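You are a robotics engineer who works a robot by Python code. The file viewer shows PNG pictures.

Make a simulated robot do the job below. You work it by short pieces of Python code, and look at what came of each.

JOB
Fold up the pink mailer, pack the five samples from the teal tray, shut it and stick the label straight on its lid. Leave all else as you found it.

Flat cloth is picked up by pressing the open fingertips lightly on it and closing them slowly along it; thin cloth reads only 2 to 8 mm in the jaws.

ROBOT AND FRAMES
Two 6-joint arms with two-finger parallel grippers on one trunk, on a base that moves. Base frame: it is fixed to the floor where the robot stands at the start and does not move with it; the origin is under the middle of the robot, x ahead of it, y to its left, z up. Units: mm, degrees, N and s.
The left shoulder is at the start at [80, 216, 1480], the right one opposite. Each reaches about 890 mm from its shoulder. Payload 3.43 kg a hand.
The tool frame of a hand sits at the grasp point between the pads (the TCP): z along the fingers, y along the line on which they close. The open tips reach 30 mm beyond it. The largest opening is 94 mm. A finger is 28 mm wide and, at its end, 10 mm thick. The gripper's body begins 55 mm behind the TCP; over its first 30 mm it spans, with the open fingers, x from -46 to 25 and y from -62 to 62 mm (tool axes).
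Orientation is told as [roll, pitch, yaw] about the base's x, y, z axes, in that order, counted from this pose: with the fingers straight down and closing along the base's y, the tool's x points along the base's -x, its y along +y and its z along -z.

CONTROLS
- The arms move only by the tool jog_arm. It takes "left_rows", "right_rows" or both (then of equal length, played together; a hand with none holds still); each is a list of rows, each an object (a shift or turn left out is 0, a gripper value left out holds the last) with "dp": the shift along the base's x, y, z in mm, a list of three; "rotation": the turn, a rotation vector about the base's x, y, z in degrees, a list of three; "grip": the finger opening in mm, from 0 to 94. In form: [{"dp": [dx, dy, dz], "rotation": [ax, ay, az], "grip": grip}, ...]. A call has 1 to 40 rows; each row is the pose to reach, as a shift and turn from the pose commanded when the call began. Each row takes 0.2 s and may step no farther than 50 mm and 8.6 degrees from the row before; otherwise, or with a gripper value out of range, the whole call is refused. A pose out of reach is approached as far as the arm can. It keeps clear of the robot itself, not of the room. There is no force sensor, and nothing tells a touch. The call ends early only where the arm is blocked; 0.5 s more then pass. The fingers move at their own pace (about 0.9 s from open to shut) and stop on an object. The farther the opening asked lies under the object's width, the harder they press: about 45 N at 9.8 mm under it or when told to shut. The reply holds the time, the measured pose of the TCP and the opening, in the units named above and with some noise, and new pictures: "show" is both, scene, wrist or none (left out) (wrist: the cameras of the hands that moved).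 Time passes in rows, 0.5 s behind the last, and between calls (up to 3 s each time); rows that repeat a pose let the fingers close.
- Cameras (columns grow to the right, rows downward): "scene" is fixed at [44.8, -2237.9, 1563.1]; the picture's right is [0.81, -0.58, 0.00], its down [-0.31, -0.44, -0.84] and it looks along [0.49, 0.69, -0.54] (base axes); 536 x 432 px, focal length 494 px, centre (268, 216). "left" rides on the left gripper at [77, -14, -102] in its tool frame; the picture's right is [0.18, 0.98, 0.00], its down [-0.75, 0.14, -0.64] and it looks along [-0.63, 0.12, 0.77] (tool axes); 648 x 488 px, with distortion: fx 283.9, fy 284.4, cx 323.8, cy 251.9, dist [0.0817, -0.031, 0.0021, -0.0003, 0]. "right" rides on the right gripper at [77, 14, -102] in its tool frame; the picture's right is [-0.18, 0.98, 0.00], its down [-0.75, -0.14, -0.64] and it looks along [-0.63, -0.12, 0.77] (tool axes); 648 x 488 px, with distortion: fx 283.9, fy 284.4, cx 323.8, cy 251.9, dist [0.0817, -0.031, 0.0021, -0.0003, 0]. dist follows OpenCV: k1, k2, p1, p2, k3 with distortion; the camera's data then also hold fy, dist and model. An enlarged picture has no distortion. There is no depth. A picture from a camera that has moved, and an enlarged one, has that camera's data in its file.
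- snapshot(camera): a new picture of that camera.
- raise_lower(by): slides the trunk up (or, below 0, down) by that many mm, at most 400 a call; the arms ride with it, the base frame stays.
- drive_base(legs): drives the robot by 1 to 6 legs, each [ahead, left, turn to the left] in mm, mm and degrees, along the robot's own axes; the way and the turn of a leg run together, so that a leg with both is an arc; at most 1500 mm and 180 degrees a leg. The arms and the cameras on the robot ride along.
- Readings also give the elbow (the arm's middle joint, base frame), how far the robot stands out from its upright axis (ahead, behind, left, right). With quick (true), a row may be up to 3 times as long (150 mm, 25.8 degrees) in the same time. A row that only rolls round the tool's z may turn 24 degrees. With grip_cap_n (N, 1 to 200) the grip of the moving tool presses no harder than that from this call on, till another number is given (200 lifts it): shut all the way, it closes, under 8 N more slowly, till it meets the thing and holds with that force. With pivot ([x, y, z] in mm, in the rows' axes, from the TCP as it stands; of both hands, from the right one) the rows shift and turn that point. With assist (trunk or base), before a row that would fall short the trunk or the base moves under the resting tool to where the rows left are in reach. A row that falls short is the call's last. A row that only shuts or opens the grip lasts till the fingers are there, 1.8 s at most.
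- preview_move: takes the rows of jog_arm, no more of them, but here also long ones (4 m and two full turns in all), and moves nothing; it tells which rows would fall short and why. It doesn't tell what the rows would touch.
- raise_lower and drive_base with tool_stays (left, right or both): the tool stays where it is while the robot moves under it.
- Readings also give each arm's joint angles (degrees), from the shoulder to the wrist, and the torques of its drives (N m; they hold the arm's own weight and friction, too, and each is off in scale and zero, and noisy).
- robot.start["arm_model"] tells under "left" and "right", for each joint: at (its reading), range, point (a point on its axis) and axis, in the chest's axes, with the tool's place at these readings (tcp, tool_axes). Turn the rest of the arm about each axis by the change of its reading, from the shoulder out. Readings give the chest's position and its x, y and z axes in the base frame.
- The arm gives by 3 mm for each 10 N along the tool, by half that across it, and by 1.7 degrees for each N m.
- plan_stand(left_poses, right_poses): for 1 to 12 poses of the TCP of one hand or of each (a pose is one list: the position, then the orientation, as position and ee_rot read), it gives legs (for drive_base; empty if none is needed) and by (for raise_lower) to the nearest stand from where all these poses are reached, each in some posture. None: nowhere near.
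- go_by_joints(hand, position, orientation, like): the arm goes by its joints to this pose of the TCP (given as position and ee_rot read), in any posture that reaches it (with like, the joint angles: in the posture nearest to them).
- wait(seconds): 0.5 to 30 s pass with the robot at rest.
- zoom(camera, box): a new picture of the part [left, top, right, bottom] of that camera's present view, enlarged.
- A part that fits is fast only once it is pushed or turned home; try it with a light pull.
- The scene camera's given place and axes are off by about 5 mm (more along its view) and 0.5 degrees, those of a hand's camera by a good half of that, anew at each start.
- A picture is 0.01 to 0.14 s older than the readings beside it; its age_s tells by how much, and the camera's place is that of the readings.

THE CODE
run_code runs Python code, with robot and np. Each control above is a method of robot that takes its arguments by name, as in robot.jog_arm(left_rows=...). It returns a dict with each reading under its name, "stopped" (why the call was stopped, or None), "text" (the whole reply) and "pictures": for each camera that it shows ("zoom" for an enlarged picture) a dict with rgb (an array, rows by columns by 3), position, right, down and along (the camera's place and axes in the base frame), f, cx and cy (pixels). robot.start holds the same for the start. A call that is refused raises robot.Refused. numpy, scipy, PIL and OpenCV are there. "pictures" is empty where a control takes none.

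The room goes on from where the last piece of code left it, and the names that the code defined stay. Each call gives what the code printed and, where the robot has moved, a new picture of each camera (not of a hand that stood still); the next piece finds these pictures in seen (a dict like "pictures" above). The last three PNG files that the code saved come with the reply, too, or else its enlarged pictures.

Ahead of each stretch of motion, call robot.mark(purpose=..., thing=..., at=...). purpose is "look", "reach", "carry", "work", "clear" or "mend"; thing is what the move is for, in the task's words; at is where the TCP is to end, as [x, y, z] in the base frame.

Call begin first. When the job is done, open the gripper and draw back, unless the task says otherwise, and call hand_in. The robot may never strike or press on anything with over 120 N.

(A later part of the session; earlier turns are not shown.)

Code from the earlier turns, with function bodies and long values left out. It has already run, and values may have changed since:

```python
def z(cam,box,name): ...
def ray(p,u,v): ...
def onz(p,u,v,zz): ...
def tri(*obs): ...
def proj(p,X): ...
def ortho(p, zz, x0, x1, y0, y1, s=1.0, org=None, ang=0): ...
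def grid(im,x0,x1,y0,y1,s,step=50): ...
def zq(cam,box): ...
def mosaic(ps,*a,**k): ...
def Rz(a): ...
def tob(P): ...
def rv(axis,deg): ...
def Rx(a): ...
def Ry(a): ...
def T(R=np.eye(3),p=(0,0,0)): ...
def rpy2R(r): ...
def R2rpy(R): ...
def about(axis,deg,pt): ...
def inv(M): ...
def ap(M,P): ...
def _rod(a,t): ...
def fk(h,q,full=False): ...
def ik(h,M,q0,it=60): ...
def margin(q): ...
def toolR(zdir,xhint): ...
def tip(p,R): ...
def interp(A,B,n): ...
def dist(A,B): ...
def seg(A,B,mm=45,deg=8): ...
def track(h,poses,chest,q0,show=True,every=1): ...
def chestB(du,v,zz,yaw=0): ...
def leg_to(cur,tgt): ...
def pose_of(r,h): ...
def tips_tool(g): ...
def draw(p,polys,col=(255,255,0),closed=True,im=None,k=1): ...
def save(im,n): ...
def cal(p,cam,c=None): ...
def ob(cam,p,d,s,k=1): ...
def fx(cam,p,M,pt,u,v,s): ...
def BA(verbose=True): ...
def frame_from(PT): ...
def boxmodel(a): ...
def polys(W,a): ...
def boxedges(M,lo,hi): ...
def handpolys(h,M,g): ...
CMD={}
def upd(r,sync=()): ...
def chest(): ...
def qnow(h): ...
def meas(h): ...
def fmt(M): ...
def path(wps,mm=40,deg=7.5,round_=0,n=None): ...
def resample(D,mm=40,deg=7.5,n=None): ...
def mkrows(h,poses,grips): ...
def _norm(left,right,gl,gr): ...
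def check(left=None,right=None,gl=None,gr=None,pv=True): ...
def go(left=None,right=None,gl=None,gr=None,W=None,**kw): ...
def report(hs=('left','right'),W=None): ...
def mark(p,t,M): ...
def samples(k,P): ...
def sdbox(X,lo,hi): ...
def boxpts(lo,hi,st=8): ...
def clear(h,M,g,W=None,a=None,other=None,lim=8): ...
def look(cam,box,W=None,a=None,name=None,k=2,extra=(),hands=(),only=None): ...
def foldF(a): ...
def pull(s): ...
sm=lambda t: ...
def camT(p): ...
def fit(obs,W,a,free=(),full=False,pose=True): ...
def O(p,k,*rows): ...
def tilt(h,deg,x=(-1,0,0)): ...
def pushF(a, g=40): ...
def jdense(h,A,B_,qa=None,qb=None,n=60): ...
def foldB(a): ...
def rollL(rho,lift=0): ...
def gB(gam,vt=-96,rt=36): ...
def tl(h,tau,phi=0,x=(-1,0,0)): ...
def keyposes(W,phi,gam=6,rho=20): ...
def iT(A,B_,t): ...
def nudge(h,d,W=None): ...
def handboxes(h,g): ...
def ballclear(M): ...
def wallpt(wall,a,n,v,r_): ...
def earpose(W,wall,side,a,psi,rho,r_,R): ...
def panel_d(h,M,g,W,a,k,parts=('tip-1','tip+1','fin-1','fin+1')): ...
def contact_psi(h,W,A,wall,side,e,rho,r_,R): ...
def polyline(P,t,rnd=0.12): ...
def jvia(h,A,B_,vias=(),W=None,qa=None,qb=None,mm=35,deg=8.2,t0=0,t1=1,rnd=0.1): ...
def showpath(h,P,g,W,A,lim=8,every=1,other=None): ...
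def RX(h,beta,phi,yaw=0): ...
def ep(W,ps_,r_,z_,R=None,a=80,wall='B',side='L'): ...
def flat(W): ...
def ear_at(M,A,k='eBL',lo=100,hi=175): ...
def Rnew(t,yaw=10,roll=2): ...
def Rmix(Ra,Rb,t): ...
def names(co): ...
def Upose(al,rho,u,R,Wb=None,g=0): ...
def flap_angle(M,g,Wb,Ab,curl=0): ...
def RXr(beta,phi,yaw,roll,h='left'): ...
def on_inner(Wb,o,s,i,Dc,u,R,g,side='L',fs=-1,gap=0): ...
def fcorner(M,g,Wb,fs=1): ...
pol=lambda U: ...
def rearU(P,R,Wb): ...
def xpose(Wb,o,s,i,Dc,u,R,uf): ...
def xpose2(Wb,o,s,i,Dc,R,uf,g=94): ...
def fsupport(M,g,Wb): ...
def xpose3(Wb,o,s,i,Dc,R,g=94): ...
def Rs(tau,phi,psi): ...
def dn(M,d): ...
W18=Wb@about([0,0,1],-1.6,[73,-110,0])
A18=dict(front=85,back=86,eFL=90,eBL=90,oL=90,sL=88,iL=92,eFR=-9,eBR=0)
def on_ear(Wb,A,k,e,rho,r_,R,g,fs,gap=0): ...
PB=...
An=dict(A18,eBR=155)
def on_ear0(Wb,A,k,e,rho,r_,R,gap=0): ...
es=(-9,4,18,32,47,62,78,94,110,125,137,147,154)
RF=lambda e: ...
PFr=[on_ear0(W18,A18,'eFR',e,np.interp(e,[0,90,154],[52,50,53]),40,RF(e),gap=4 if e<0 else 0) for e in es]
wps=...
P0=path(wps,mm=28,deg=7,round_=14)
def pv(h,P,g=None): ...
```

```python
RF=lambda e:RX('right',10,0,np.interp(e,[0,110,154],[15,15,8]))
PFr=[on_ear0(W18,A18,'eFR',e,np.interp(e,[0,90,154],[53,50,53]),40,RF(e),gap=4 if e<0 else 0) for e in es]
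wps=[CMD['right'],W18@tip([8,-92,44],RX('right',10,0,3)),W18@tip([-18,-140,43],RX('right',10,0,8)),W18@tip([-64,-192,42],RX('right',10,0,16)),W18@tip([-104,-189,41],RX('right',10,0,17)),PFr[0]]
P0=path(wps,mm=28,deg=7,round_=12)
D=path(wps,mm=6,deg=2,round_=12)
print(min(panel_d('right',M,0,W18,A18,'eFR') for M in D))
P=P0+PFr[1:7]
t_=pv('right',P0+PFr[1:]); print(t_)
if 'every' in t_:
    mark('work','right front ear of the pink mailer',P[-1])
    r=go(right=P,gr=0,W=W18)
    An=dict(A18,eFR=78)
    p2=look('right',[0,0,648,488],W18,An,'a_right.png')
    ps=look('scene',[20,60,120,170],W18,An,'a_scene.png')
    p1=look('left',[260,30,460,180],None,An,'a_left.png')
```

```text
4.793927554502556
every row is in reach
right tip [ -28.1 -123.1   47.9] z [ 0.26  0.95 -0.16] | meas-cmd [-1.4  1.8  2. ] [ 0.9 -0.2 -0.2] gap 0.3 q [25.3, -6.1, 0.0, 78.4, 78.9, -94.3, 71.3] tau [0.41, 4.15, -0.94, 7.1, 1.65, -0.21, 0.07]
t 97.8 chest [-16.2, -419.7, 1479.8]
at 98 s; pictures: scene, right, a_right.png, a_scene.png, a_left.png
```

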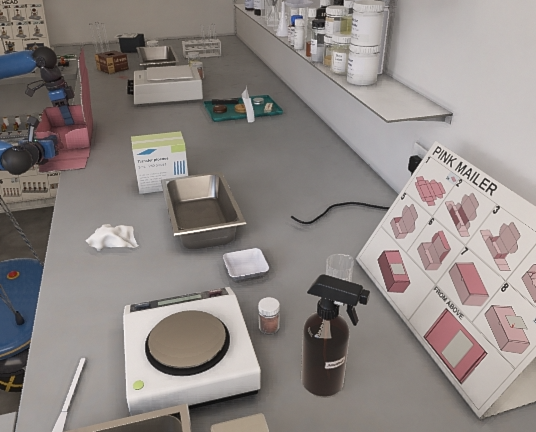

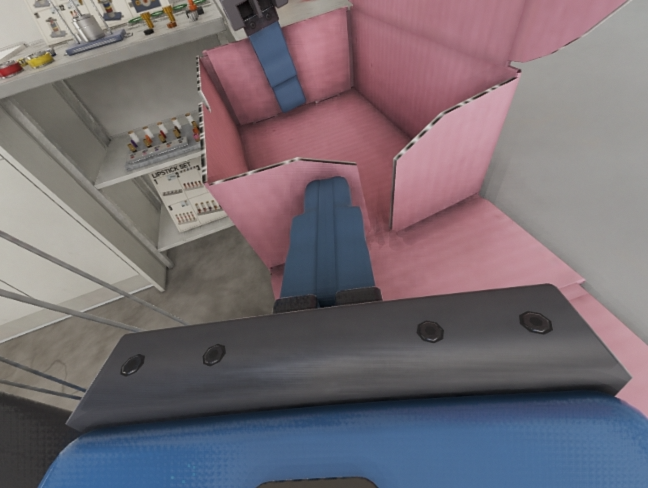

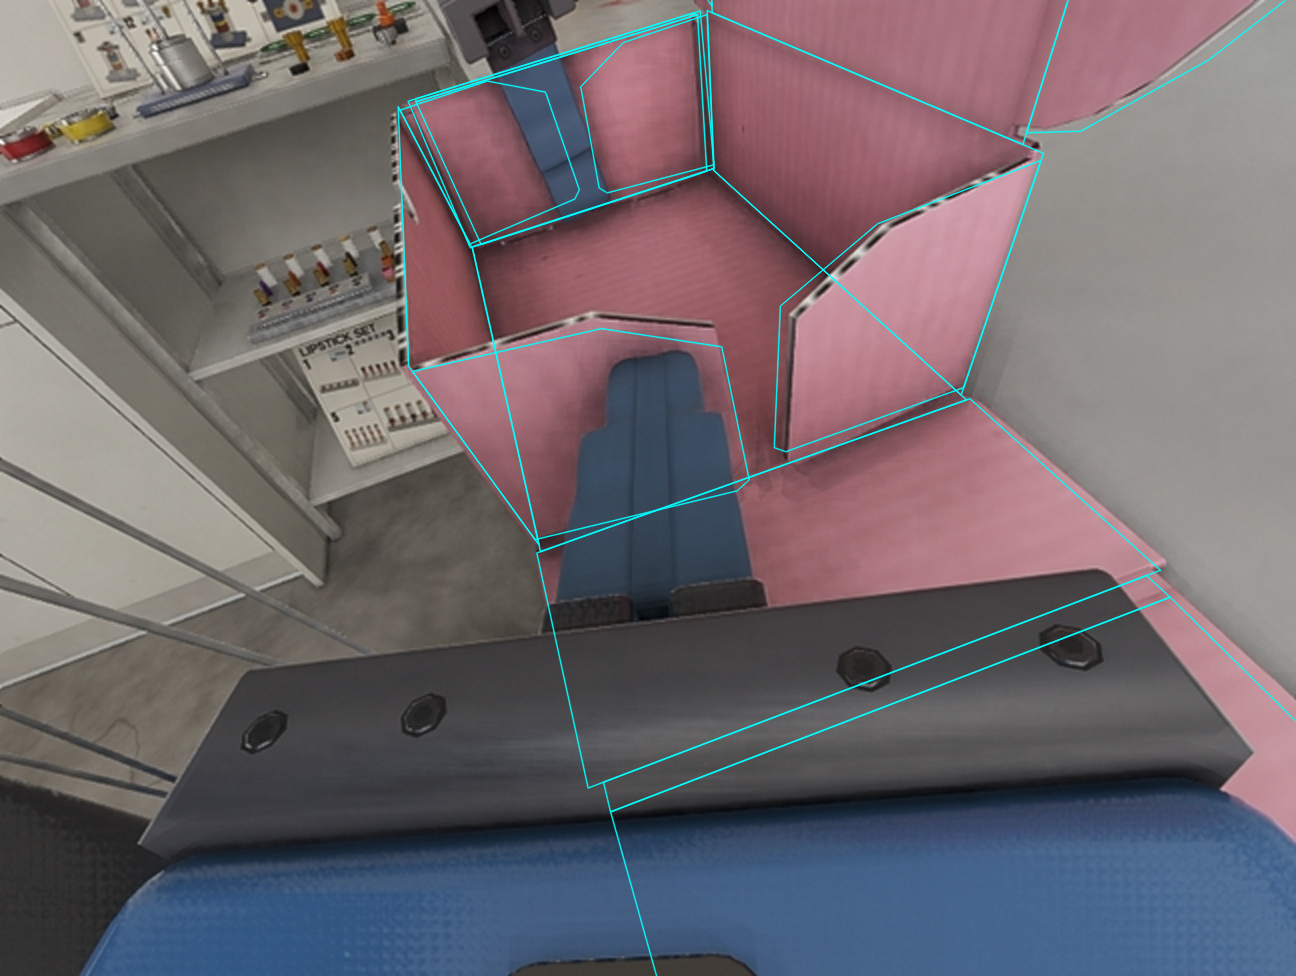

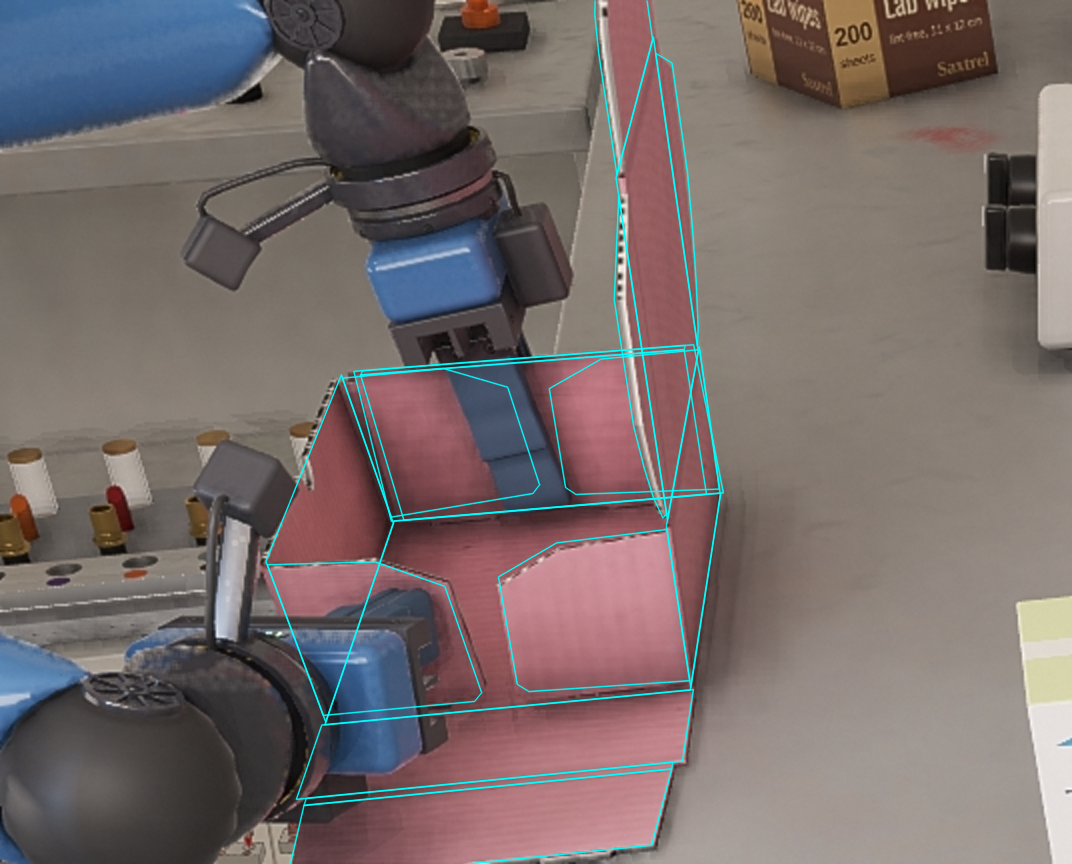

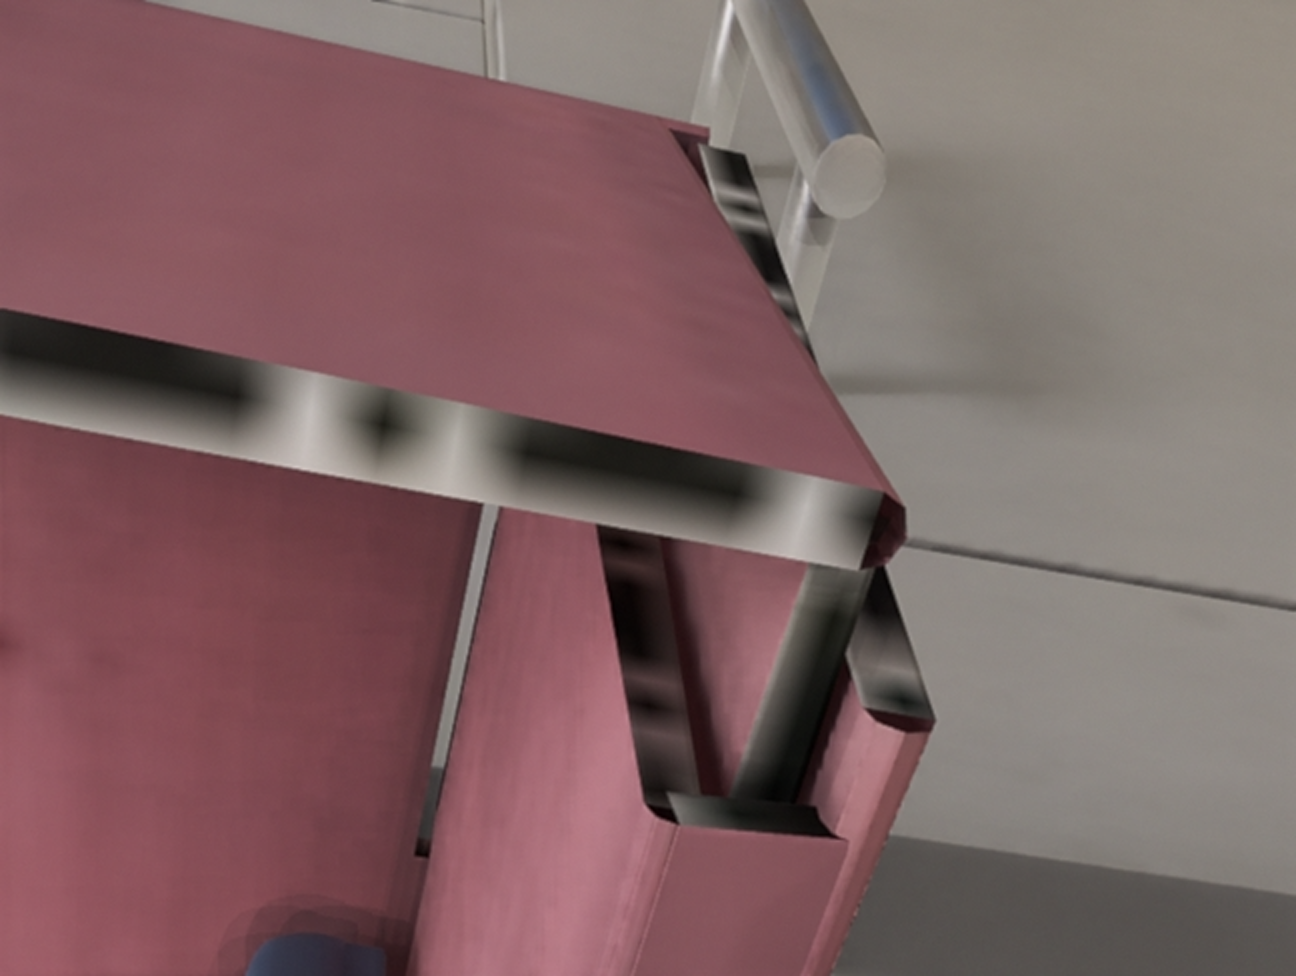

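```python
A19=dict(A18,eBR=83,eFR=85)
RL0=RX('right',33,0,22)
RST=lambda tau,phi=10,yaw=0:Rz(-yaw)@tl('right',tau,phi)
Cr=np.array([-46,-262,1.5])
tipF=Cr+RL0[:,2]*25-RL0[:,0]*(14+8)
MF=W18@tip(tipF,RL0); MBk=W18@tip(Cr-RL0[:,2]*12-RL0[:,0]*25,RL0)
wps=[PFr[-1],W18@tip([-24,-98,46],RF(110)),W18@tip([-32,-165,48],RX('right',16,0,15)),W18@tip([-58,-275,34],RX('right',28,0,22)),MBk,MF]
P0=path(wps,mm=30,deg=7,round_=12)
showpath('right',P0,0,W18,A19,lim=10)
st=[(-3,0,62,-42,0,0),(4,0,61,-42,0,0),(12,0,60,-41,.04,0),(20,0,58,-40,.12,0),(28,0,56,-39,.21,0),(36,0,55,-37,.30,0),(44,0,54,-35,.39,0),(52,0,54,-33,.48,10),(59,0,54,-31,.57,28),(66,0,54,-29,.66,46),(73,0,54,-27,.75,64),(79,0,54,-25,.84,80),(85,0,54,-23,.92,80),(90,0,54,-22,1,80)]
P1=[]
for o,d,Dc,u,t,g in st:
    R_=Rmix(RL0,RST(48,10,8),t)
    M=on_inner(W18,o,0,0,Dc-(12 if o<30 else 12*(1-t)),u,R_,g,'R',1) ; P1.append(M)
    print(o,g,np.round(ap(inv(W18)@M,[0,g/2+5,30])),np.round(ap(inv(W18)@M,[0,-g/2-5,30])),clear('right',M,g,W18,dict(A19,oR=o),lim=10))
print([round(dist(a_,b_)[1],1) for a_,b_ in zip([MF]+P1,P1)])
t=track('right',P0+P1,chest(),qnow('right'),True,3)
print(pv('right',PFr[7:]+P0+P1))
```

```text
0 [-27. -94.  46.] {'tip-1/eFR': -3.3, 'fin-1/eFR': -4.0, 'tip+1/eFR': -4.6, 'fin+1/eFR': -2.0}
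1 [ -27. -123.   47.] {'tip-1/eFR': 2.2, 'tip+1/eFR': 3.7}
2 [ -30. -151.   48.] {}
3 [ -35. -180.   46.] {}
4 [ -42. -208.   42.] {}
5 [ -49. -237.   39.] {}
6 [ -56. -265.   35.] {}
7 [ -56. -279.   11.] {}
8 [ -52. -277.  -17.] {'tip-1/iR': 7.8}
9 [ -43. -254.  -31.] {'tip-1/iR': 6.9, 'fin-1/iR': 4.5, 'tip+1/iR': 8.0, 'fin+1/iR': 7.9}
-3 0 [ -42. -233.  -19.] [ -51. -229.  -19.] {'tip-1/iR': -5.6, 'fin-1/iR': -8.9, 'tip+1/iR': -6.0, 'fin+1/iR': -8.2}
4 0 [ -42. -234.   -5.] [ -51. -230.   -5.] {'tip-1/iR': -5.5, 'fin-1/iR': -9.2, 'tip+1/iR': -6.1, 'fin+1/iR': -8.3}
12 0 [ -41. -232.   12.] [ -50. -229.   11.] {'tip-1/iR': -5.9, 'fin-1/iR': -8.5, 'tip+1/iR': -5.2, 'fin+1/iR': -8.8}
20 0 [ -40. -228.   27.] [ -50. -226.   25.] {'tip-1/iR': -2.8, 'fin-1/iR': -8.0, 'tip+1/iR': -4.2, 'fin+1/iR': -8.1}
28 0 [ -39. -222.   41.] [ -48. -221.   38.] {'tip-1/iR': -0.3, 'fin-1/iR': -2.2, 'tip+1/iR': -1.9, 'fin+1/iR': -4.7}
36 0 [ -37. -218.   58.] [ -46. -217.   53.] {'tip-1/iR': 3.0, 'fin-1/iR': 3.1, 'tip+1/iR': -0.2, 'fin+1/iR': -1.7}
44 0 [ -35. -208.   72.] [ -43. -210.   67.] {'tip-1/iR': 4.3, 'fin-1/iR': 7.2, 'tip+1/iR': 0.2, 'fin+1/iR': 0.2}
52 10 [ -33. -198.   86.] [ -48. -202.   74.] {'tip+1/iR': 0.1, 'fin+1/iR': 2.2}
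59 28 [ -31. -186.   97.] [ -56. -199.   71.] {'tip+1/iR': 0.5, 'fin+1/iR': 3.5}
66 46 [ -29. -173.  107.] [ -59. -197.   66.] {'tip+1/iR': 0.3, 'fin+1/iR': 5.0}
73 64 [ -27. -159.  115.] [ -56. -197.   59.] {'tip+1/iR': 0.3, 'fin+1/iR': 6.8}
79 80 [ -25. -145.  120.] [ -47. -198.   51.] {'tip+1/iR': 0.3, 'fin+1/iR': 8.3}
85 80 [ -23. -131.  124.] [ -33. -189.   56.] {'tip+1/iR': -0.1, 'fin+1/iR': 9.9}
90 80 [ -22. -119.  126.] [ -19. -180.   60.] {'tip+1/iR': -0.3}
[np.float64(0.0), np.float64(0.0), np.float64(4.3), np.float64(8.5), np.float64(9.6), np.float64(9.6), np.float64(9.6), np.float64(9.6), np.float64(9.6), np.float64(9.6), np.float64(9.6), np.float64(9.6), np.float64(8.5), np.float64(8.5)]
0 [ 19.  -7.  80.  79. -90.  72.] err0.0 m25
3 [  34.   -6.   84.   69. -101.   74.] err0.0 m14
6 [  48.   -5.   88.   59. -108.   72.] err0.0 m7
9 [ 43.  -3.  78.  53. -96.  67.] err0.0 m19
12 [ 39.  -8.  91.  55. -99.  71.] err0.0 m16
15 [  36.   -9.  100.   55. -103.   53.] err0.0 m12
18 [  31.  -10.  108.   54. -104.   32.] err0.0 m11
21 [  25.  -11.  110.   51. -101.    8.] err0.0 m14
23 [ 19. -10. 112.  49. -98.  -4.] err0.0 m17
every row is in reach
at 98 s; pictures: scene
```

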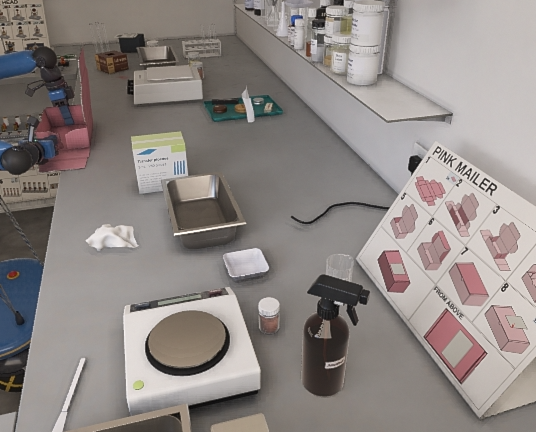

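```python
mark('work','right front ear of the pink mailer',PFr[-1])
r=go(right=PFr[7:],W=W18)
An=dict(A19,eFR=154)
p2=look('right',[0,0,648,488],W18,An,'a_right.png')
```

```text
right tip [-41.7 -65.8  46.1] z [ 0.14  0.98 -0.16] | meas-cmd [0.4 1.5 1.6] [ 0.7 -0.1 -0. ] gap 0.3 q [14.7, -6.4, 0.0, 78.5, 79.9, -91.1, 71.6] tau [0.67, 3.82, -0.93, 6.53, 1.29, -0.25, 0.04]
t 99.4 chest [-16.3, -419.4, 1479.8]
at 99 s; pictures: scene, right, a_right.png
```

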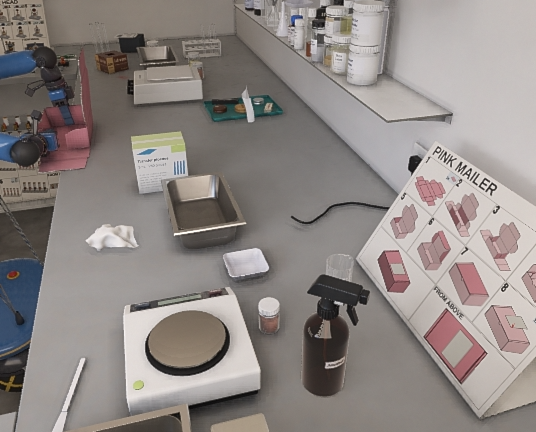

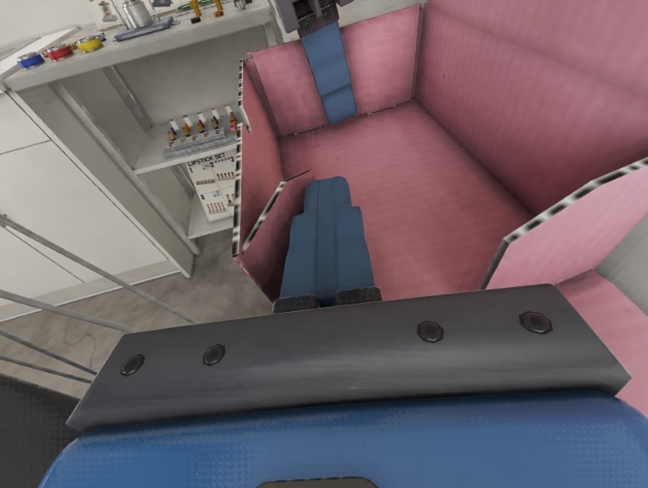

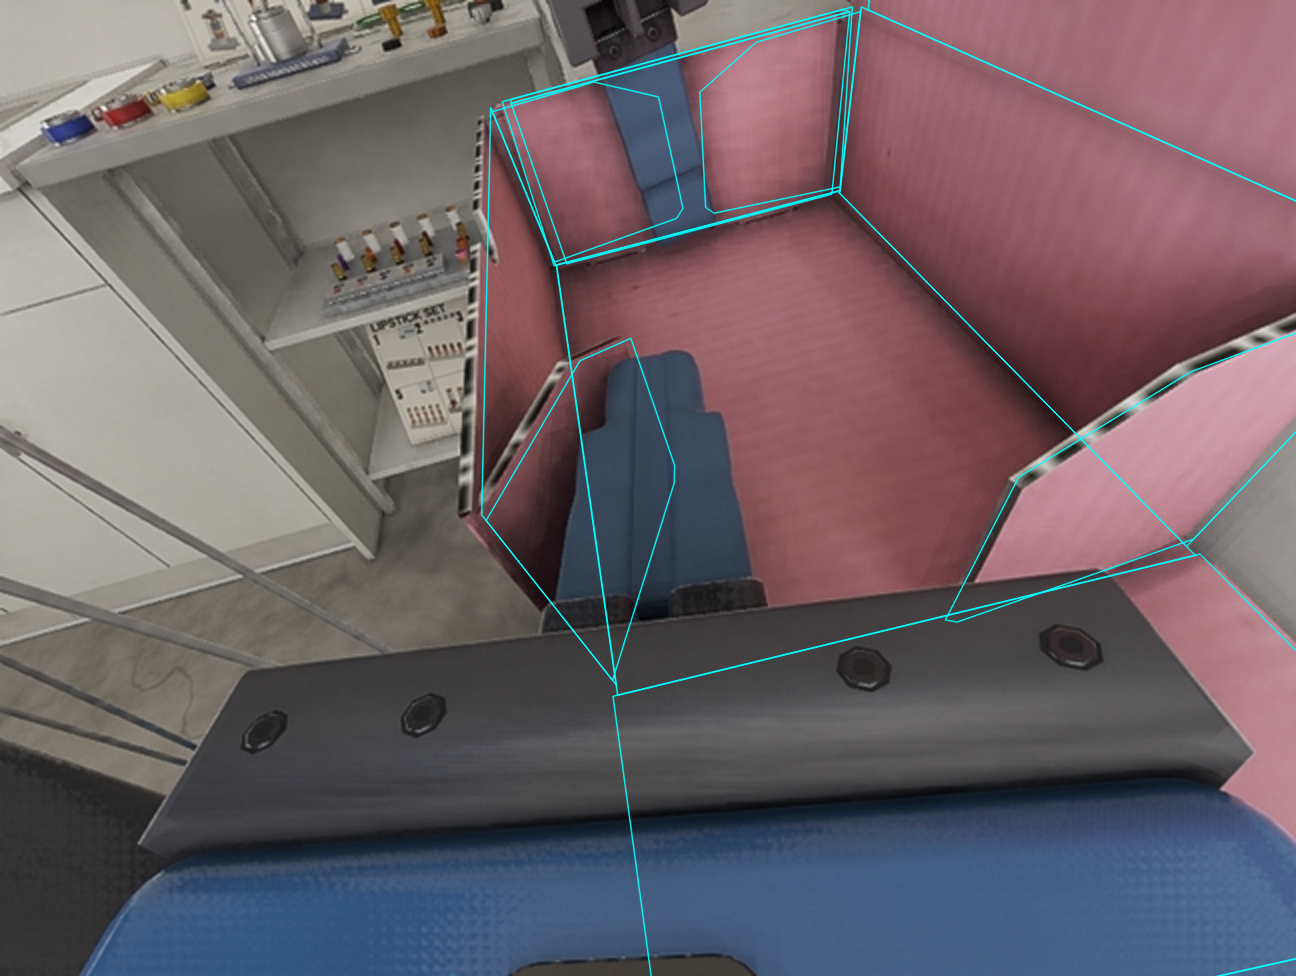

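```python
A19.update(eFR=80)
RMID=RST(46,10,6)
st=[(-4,0,59,-42,0,0),(4,0,57,-42,.02,0),(12,0,55,-41,.08,0),(20,0,52,-40,.157,0),(28,0,49,-39,.234,0),(36,0,48,-37,.311,0),(44,0,48,-35,.388,0),(52,0,49,-33,.465,10),(59,0,50,-31,.542,28),(66,0,51,-29,.619,46),(73,0,52,-27,.696,64),(79,0,53,-25,.773,80),(85,0,54,-23,.85,80),(90,0,54,-22,.925,80)]
P1=[on_inner(W18,o,0,0,Dc,u,Rmix(RL0,RMID,t),g,'R',1) for o,d,Dc,u,t,g in st]
print([round(dist(a_,b_)[1],1) for a_,b_ in zip([MF]+P1,P1)])
P=P0+P1[:7]; t_=pv('right',P0+P1); print(t_)
if 'every' in t_:
    mark('reach','right side wall of the pink mailer',P0[-1])
    r=go(right=P0[:-1],gr=0,W=W18)
    p2=look('right',[0,0,648,488],W18,A19,'a_right.png')
    ps=look('scene',[20,60,120,180],W18,A19,'a_scene.png')
```

```text
[np.float64(0.0), np.float64(2.2), np.float64(6.5), np.float64(8.3), np.float64(8.3), np.float64(8.3), np.float64(8.3), np.float64(8.3), np.float64(8.3), np.float64(8.3), np.float64(8.3), np.float64(8.3), np.float64(8.3), np.float64(8.1)]
every row is in reach
right tip [ -52.4 -275.9  -14.3] z [ 0.32  0.78 -0.53] | meas-cmd [-0.6  0.8  2. ] [ 0.7 -0.4 -0.3] gap 0.3 q [46.9, -3.0, 0.0, 80.2, 52.9, -101.1, 66.8] tau [0.87, 5.08, -1.01, 6.83, 1.0, -0.1, 0.09]
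t 101.7 chest [-16.2, -419.4, 1479.8]
at 102 s; pictures: scene, right, a_right.png, a_scene.png
```

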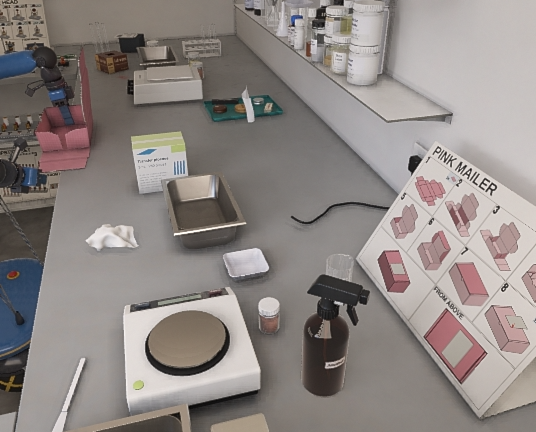

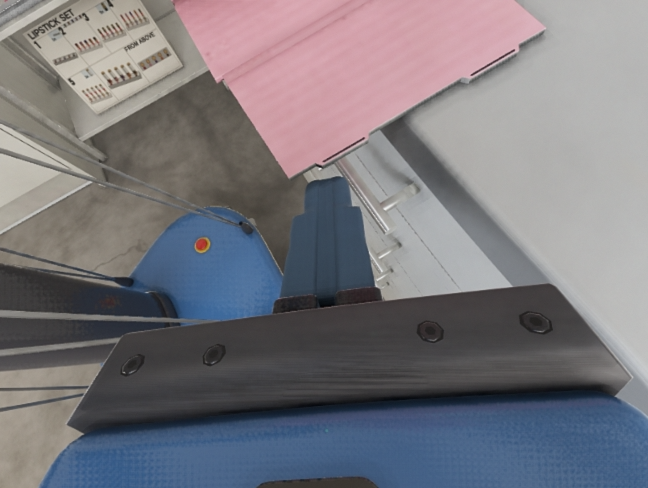

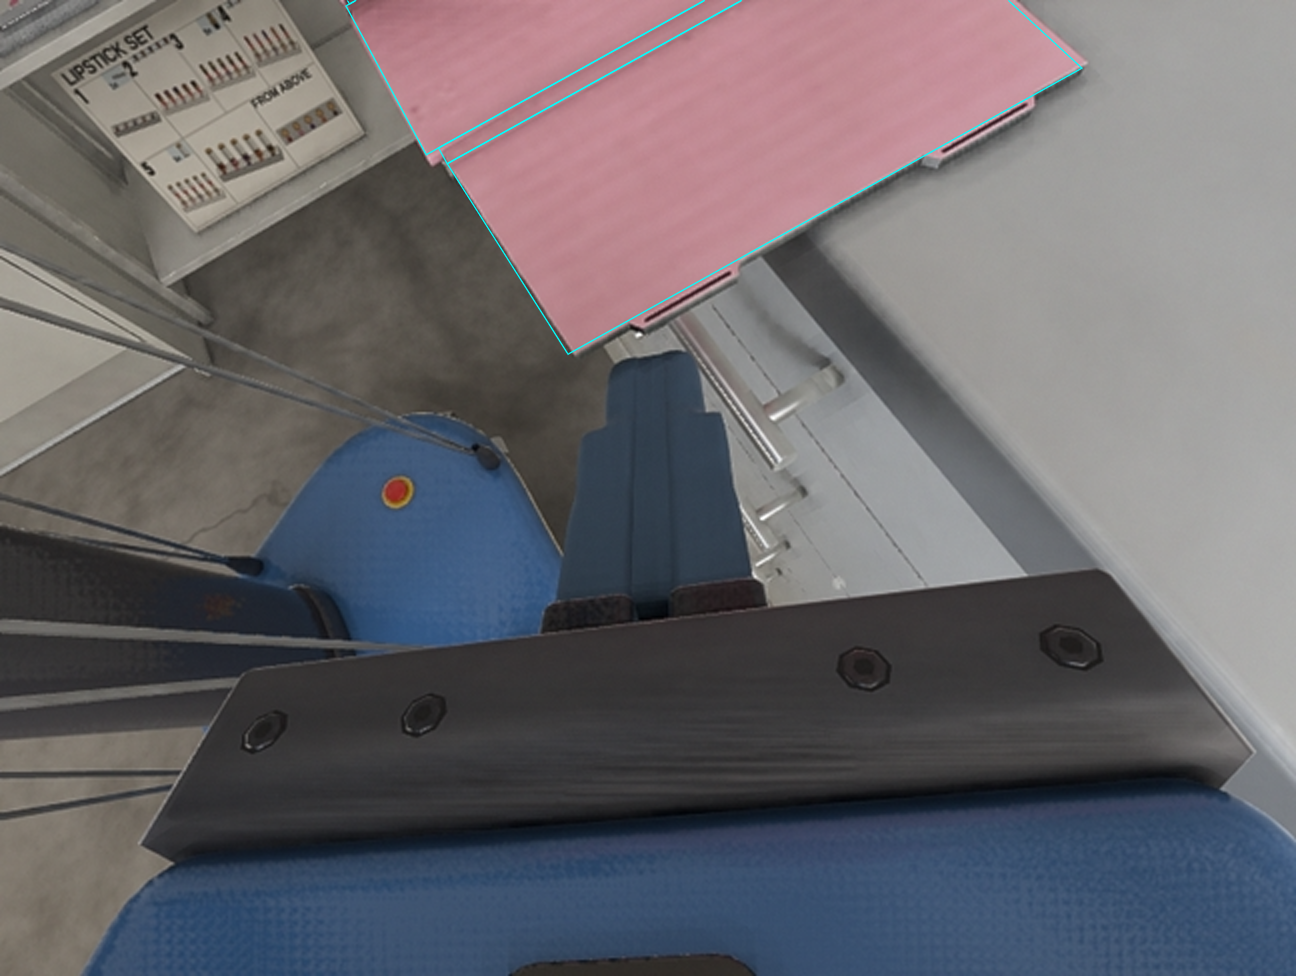

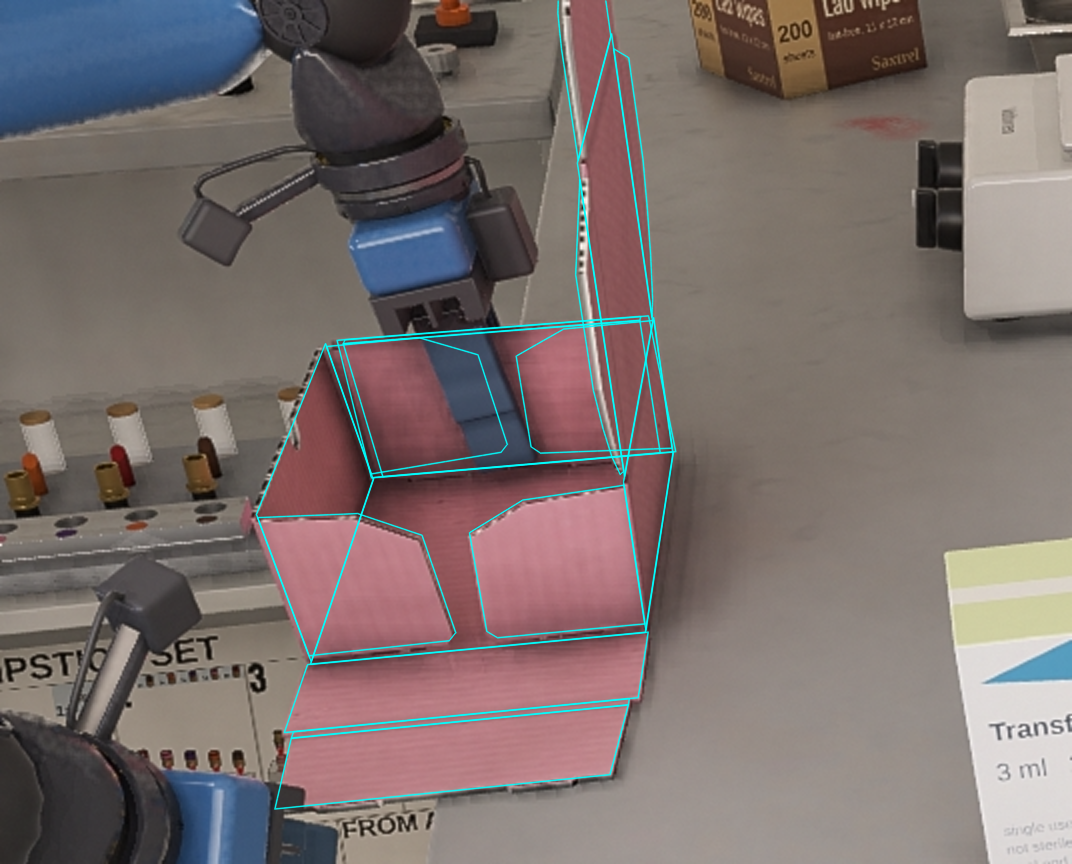

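```python
mark('work','right side wall of the pink mailer',P1[9])
r=go(right=P0[-1:]+P1[:10],gr=[0]*7+[16,32,46,46],W=W18)
An=dict(A19,oR=66,eFR=88,eBR=88)
p2=look('right',[0,0,648,488],W18,An,'a_right.png')
ps=look('scene',[20,60,120,180],W18,An,'a_scene.png')
report(W=W18)
```

```text
right tip [ -46.5 -185.1   89.8] z [ 0.19  0.77 -0.61] | meas-cmd [-0.8  0.2  1.3] [0.7 0.3 0.5] gap 46.3 q [28.6, -9.9, 0.0, 109.3, 53.3, -105.2, 28.2] tau [0.67, 3.68, -0.81, 6.78, 1.26, -0.1, 0.03]
t 104.3 chest [-16.2, -419.5, 1479.8]
left tip [ -5.1 107.    9.8] z [ 0.14  0.02 -0.99] | meas-cmd [ 1.9 -0.8  1.4] [-2.  -0.3 -0.3] gap 13.0 q [-17.9, -1.5, 0.0, 102.6, -3.3, -93.4, 15.5] tau [2.09, 5.08, 0.25, 5.4, -0.55, -0.08, -0.33]
right tip [ -46.5 -185.1   89.8] z [ 0.19  0.77 -0.61] | meas-cmd [-0.8  0.2  1.3] [0.7 0.3 0.5] gap 46.3 q [28.6, -9.9, 0.0, 109.3, 53.3, -105.2, 28.2] tau [0.67, 3.68, -0.81, 6.78, 1.26, -0.1, 0.03]
t 104.3 chest [-16.2, -419.5, 1479.8]
at 104 s; pictures: scene, right, a_right.png, a_scene.png
```

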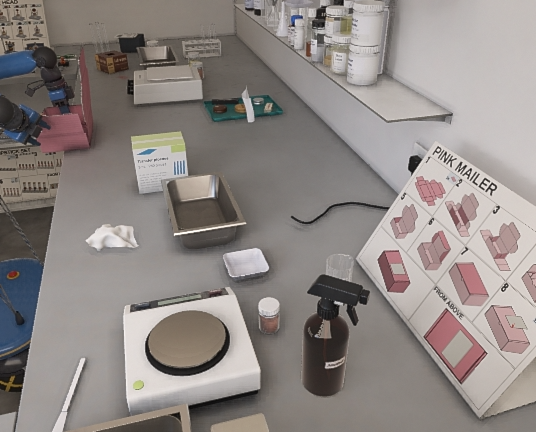

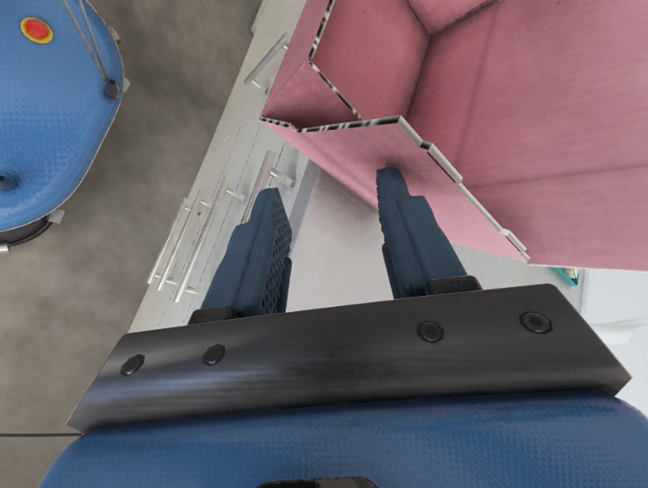

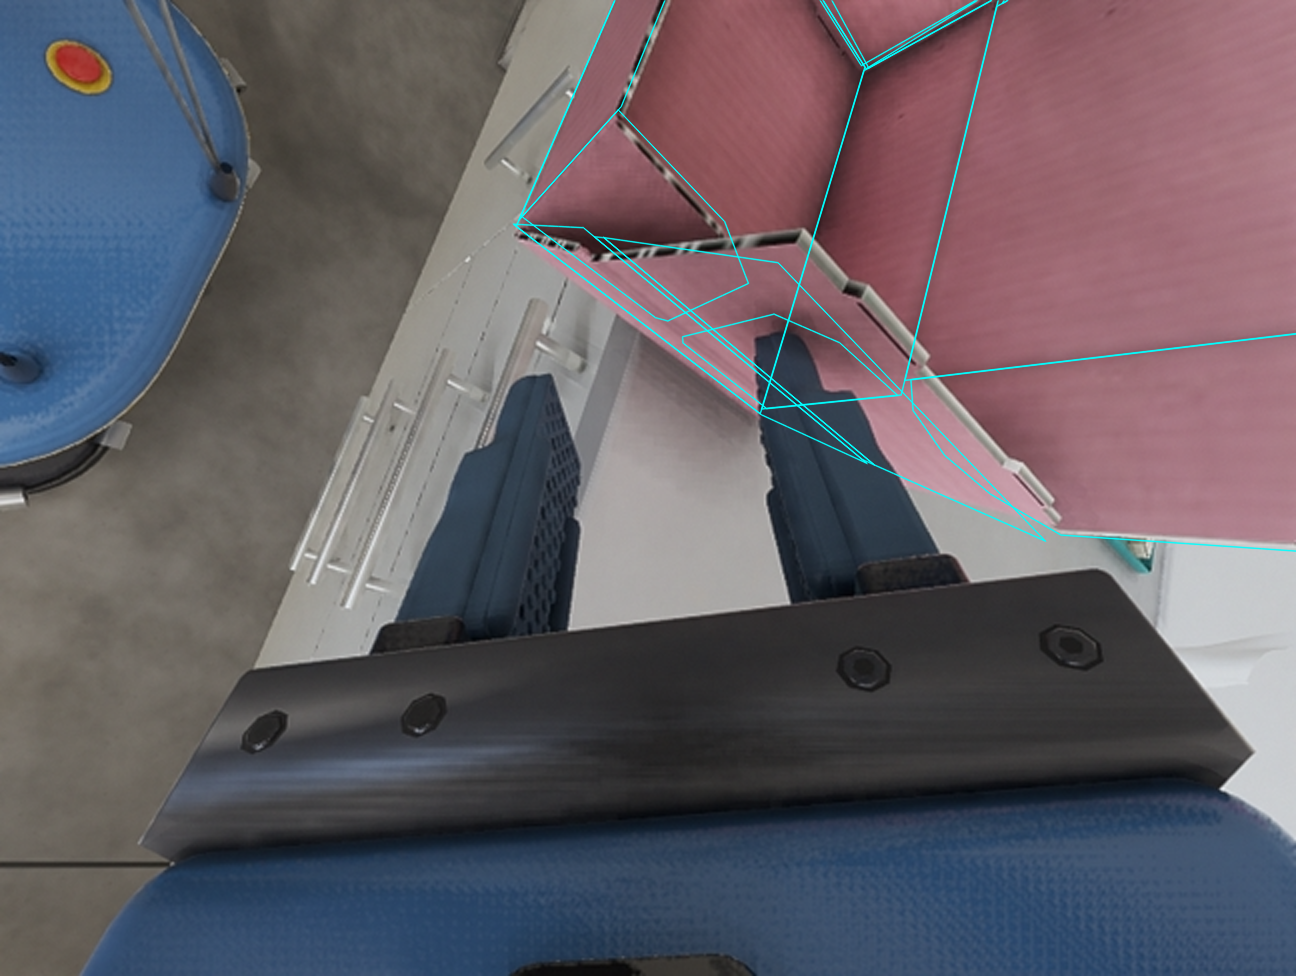

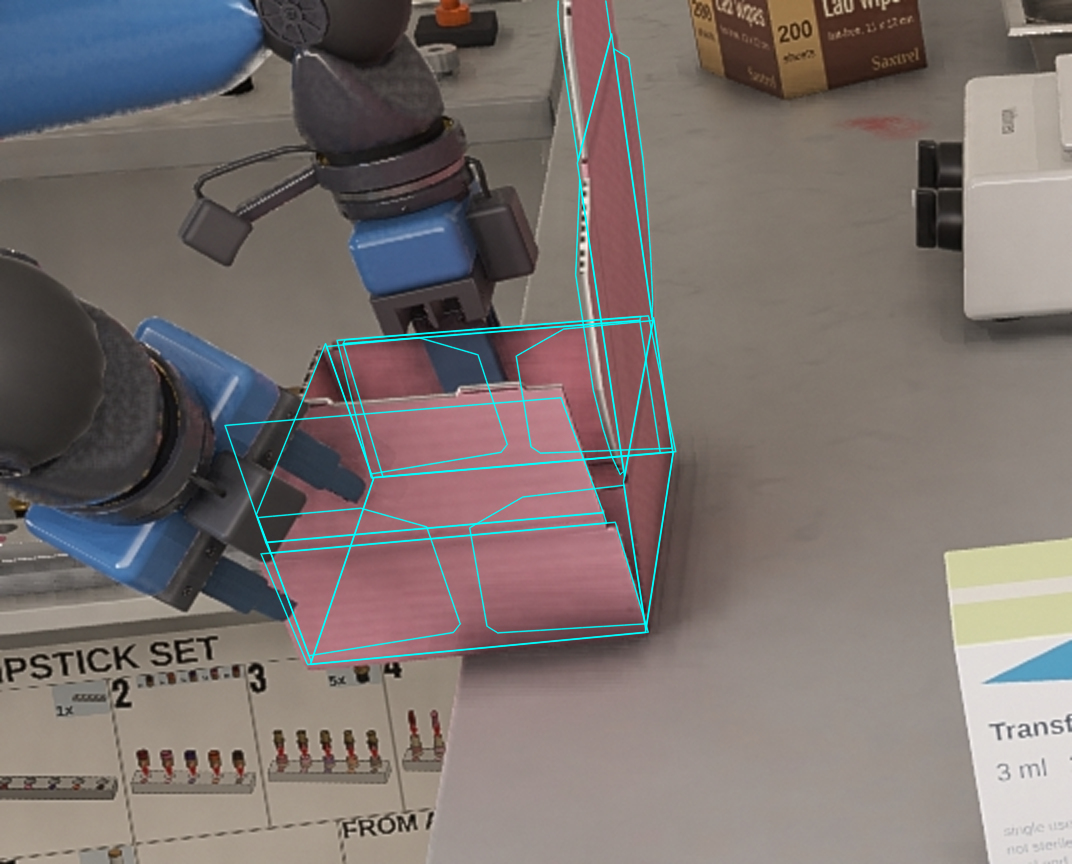

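```python
A19.update(eFR=90,eBR=90)
st2=[(10,55,-21,46,10,6),(22,56,-20,42,10,5),(35,57,-19,38,10,4),(48,58,-18,34,10,3),(62,59,-17,31,10,2),(76,60,-16,28,10,1),(90,61,-15,25,9,0),(103,63,-14,21,9,0),(115,65,-13,16,8,0),(127,66,-12,11,8,0),(138,67,-11,6,8,0),(147,67,-10,2,8,0),(154,66,-10,0,8,0)]
P2=[];G2=[]
for d,Dc,u,tau,phi,yw in st2:
    g=80 if d<140 else (70 if d<150 else 60)
    s=min(d,88); M=on_inner(W18,90,s,d-s,Dc,u,RST(tau,phi,yw),g,'R',1); P2.append(M); G2.append(g)
    print(d,g,np.round(ap(inv(W18)@M,[0,g/2+5,30])),np.round(ap(inv(W18)@M,[0,-g/2-5,30])),clear('right',M,g,W18,dict(A19,oR=90,sR=s,iR=d-s),lim=12,other=(meas('left'),13)))
print([round(dist(a_,b_)[1],1) for a_,b_ in zip([CMD['right']]+P1[10:]+P2,P1[10:]+P2)])
check(right=P1[10:]+P2)
```

```text
10 80 [ -21. -109.  127.] [ -16. -172.   64.] {'tip+1/iR': 0.4}
22 80 [-20. -97. 126.] [ -15. -164.   67.] {'tip+1/iR': 0.5}
35 80 [-19. -84. 122.] [ -14. -156.   67.] {'tip+1/iR': 0.0}
48 80 [-18. -73. 114.] [ -13. -148.   65.] {'tip+1/iR': 0.4}
62 80 [-17. -63. 103.] [ -12. -140.   58.] {'tip+1/iR': 0.1}
76 80 [-16. -56.  91.] [ -10. -135.   50.] {'tip+1/iR': -0.2}
90 80 [-15. -52.  78.] [  -9. -134.   40.] {'tip+1/iR': 0.2}
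103 80 [-14. -50.  65.] [  -9. -134.   34.] {'tip+1/iR': 0.4}
115 80 [-13. -51.  53.] [ -10. -138.   29.] {'tip+1/iR': 0.6}
127 80 [-12. -55.  42.] [ -10. -144.   25.] {'tip+1/iR': 0.5}
138 80 [-11. -61.  32.] [ -10. -151.   22.] {'tip+1/iR': -0.4}
147 70 [-10. -68.  25.] [ -10. -148.   22.] {'tip+1/iR': -0.2, 'fin+1/iR': 11.1}
154 60 [-10. -75.  22.] [ -10. -145.   22.] {'tip+1/iR': -0.4, 'fin+1/iR': 9.3}
[np.float64(8.3), np.float64(8.3), np.float64(8.3), np.float64(8.1), np.float64(8.1), np.float64(4.0), np.float64(4.0), np.float64(4.0), np.float64(3.0), np.float64(3.0), np.float64(3.2), np.float64(4.0), np.float64(5.1), np.float64(5.0), np.float64(5.0), np.float64(4.0), np.float64(2.0)]
right 17 rows; margin 11 maxstep [4. 1. 2. 5. 2. 7.] err 0.0 end [-20.  -3. 106.  -3. -96.  21.]
every row is in reach
at 104 s; pictures: scene
```

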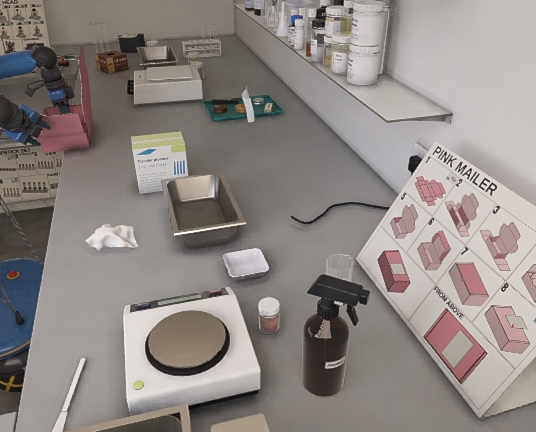

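```python
P=P1[10:]+P2[:9]
mark('work','right side wall of the pink mailer',P[-1])
r=go(right=P,gr=80,W=W18)
An=dict(A19,oR=90,sR=88,iR=27)
p2=look('right',[0,0,648,488],W18,An,'a_right.png')
ps=look('scene',[20,60,120,180],W18,An,'a_scene.png')
report(W=W18)
```

```text
right tip [-11.  -94.5  43.1] z [ 0.12  0.28 -0.95] | meas-cmd [ 0.6 -0.3  2.3] [0.2 0.5 0.1] gap 79.7 q [-11.2, -4.6, 0.0, 110.1, 14.0, -94.3, 15.0] tau [1.16, 5.65, -0.83, 6.75, 0.21, 0.31, 0.05]
t 107.3 chest [-16.5, -419.3, 1479.8]
left tip [ -5.5 107.1   9.8] z [ 0.14  0.02 -0.99] | meas-cmd [ 1.6 -0.8  1.4] [-1.8 -0.2  0.1] gap 13.0 q [-18.0, -1.5, 0.0, 102.6, -3.3, -93.4, 15.6] tau [1.96, 5.24, 0.08, 5.53, -0.84, -0.22, -0.38]
right tip [-11.  -94.5  43.1] z [ 0.12  0.28 -0.95] | meas-cmd [ 0.6 -0.3  2.3] [0.2 0.5 0.1] gap 79.7 q [-11.2, -4.6, 0.0, 110.1, 14.0, -94.3, 15.0] tau [1.16, 5.65, -0.83, 6.75, 0.21, 0.31, 0.05]
t 107.3 chest [-16.5, -419.3, 1479.8]
at 107 s; pictures: scene, right, a_right.png, a_scene.png
```

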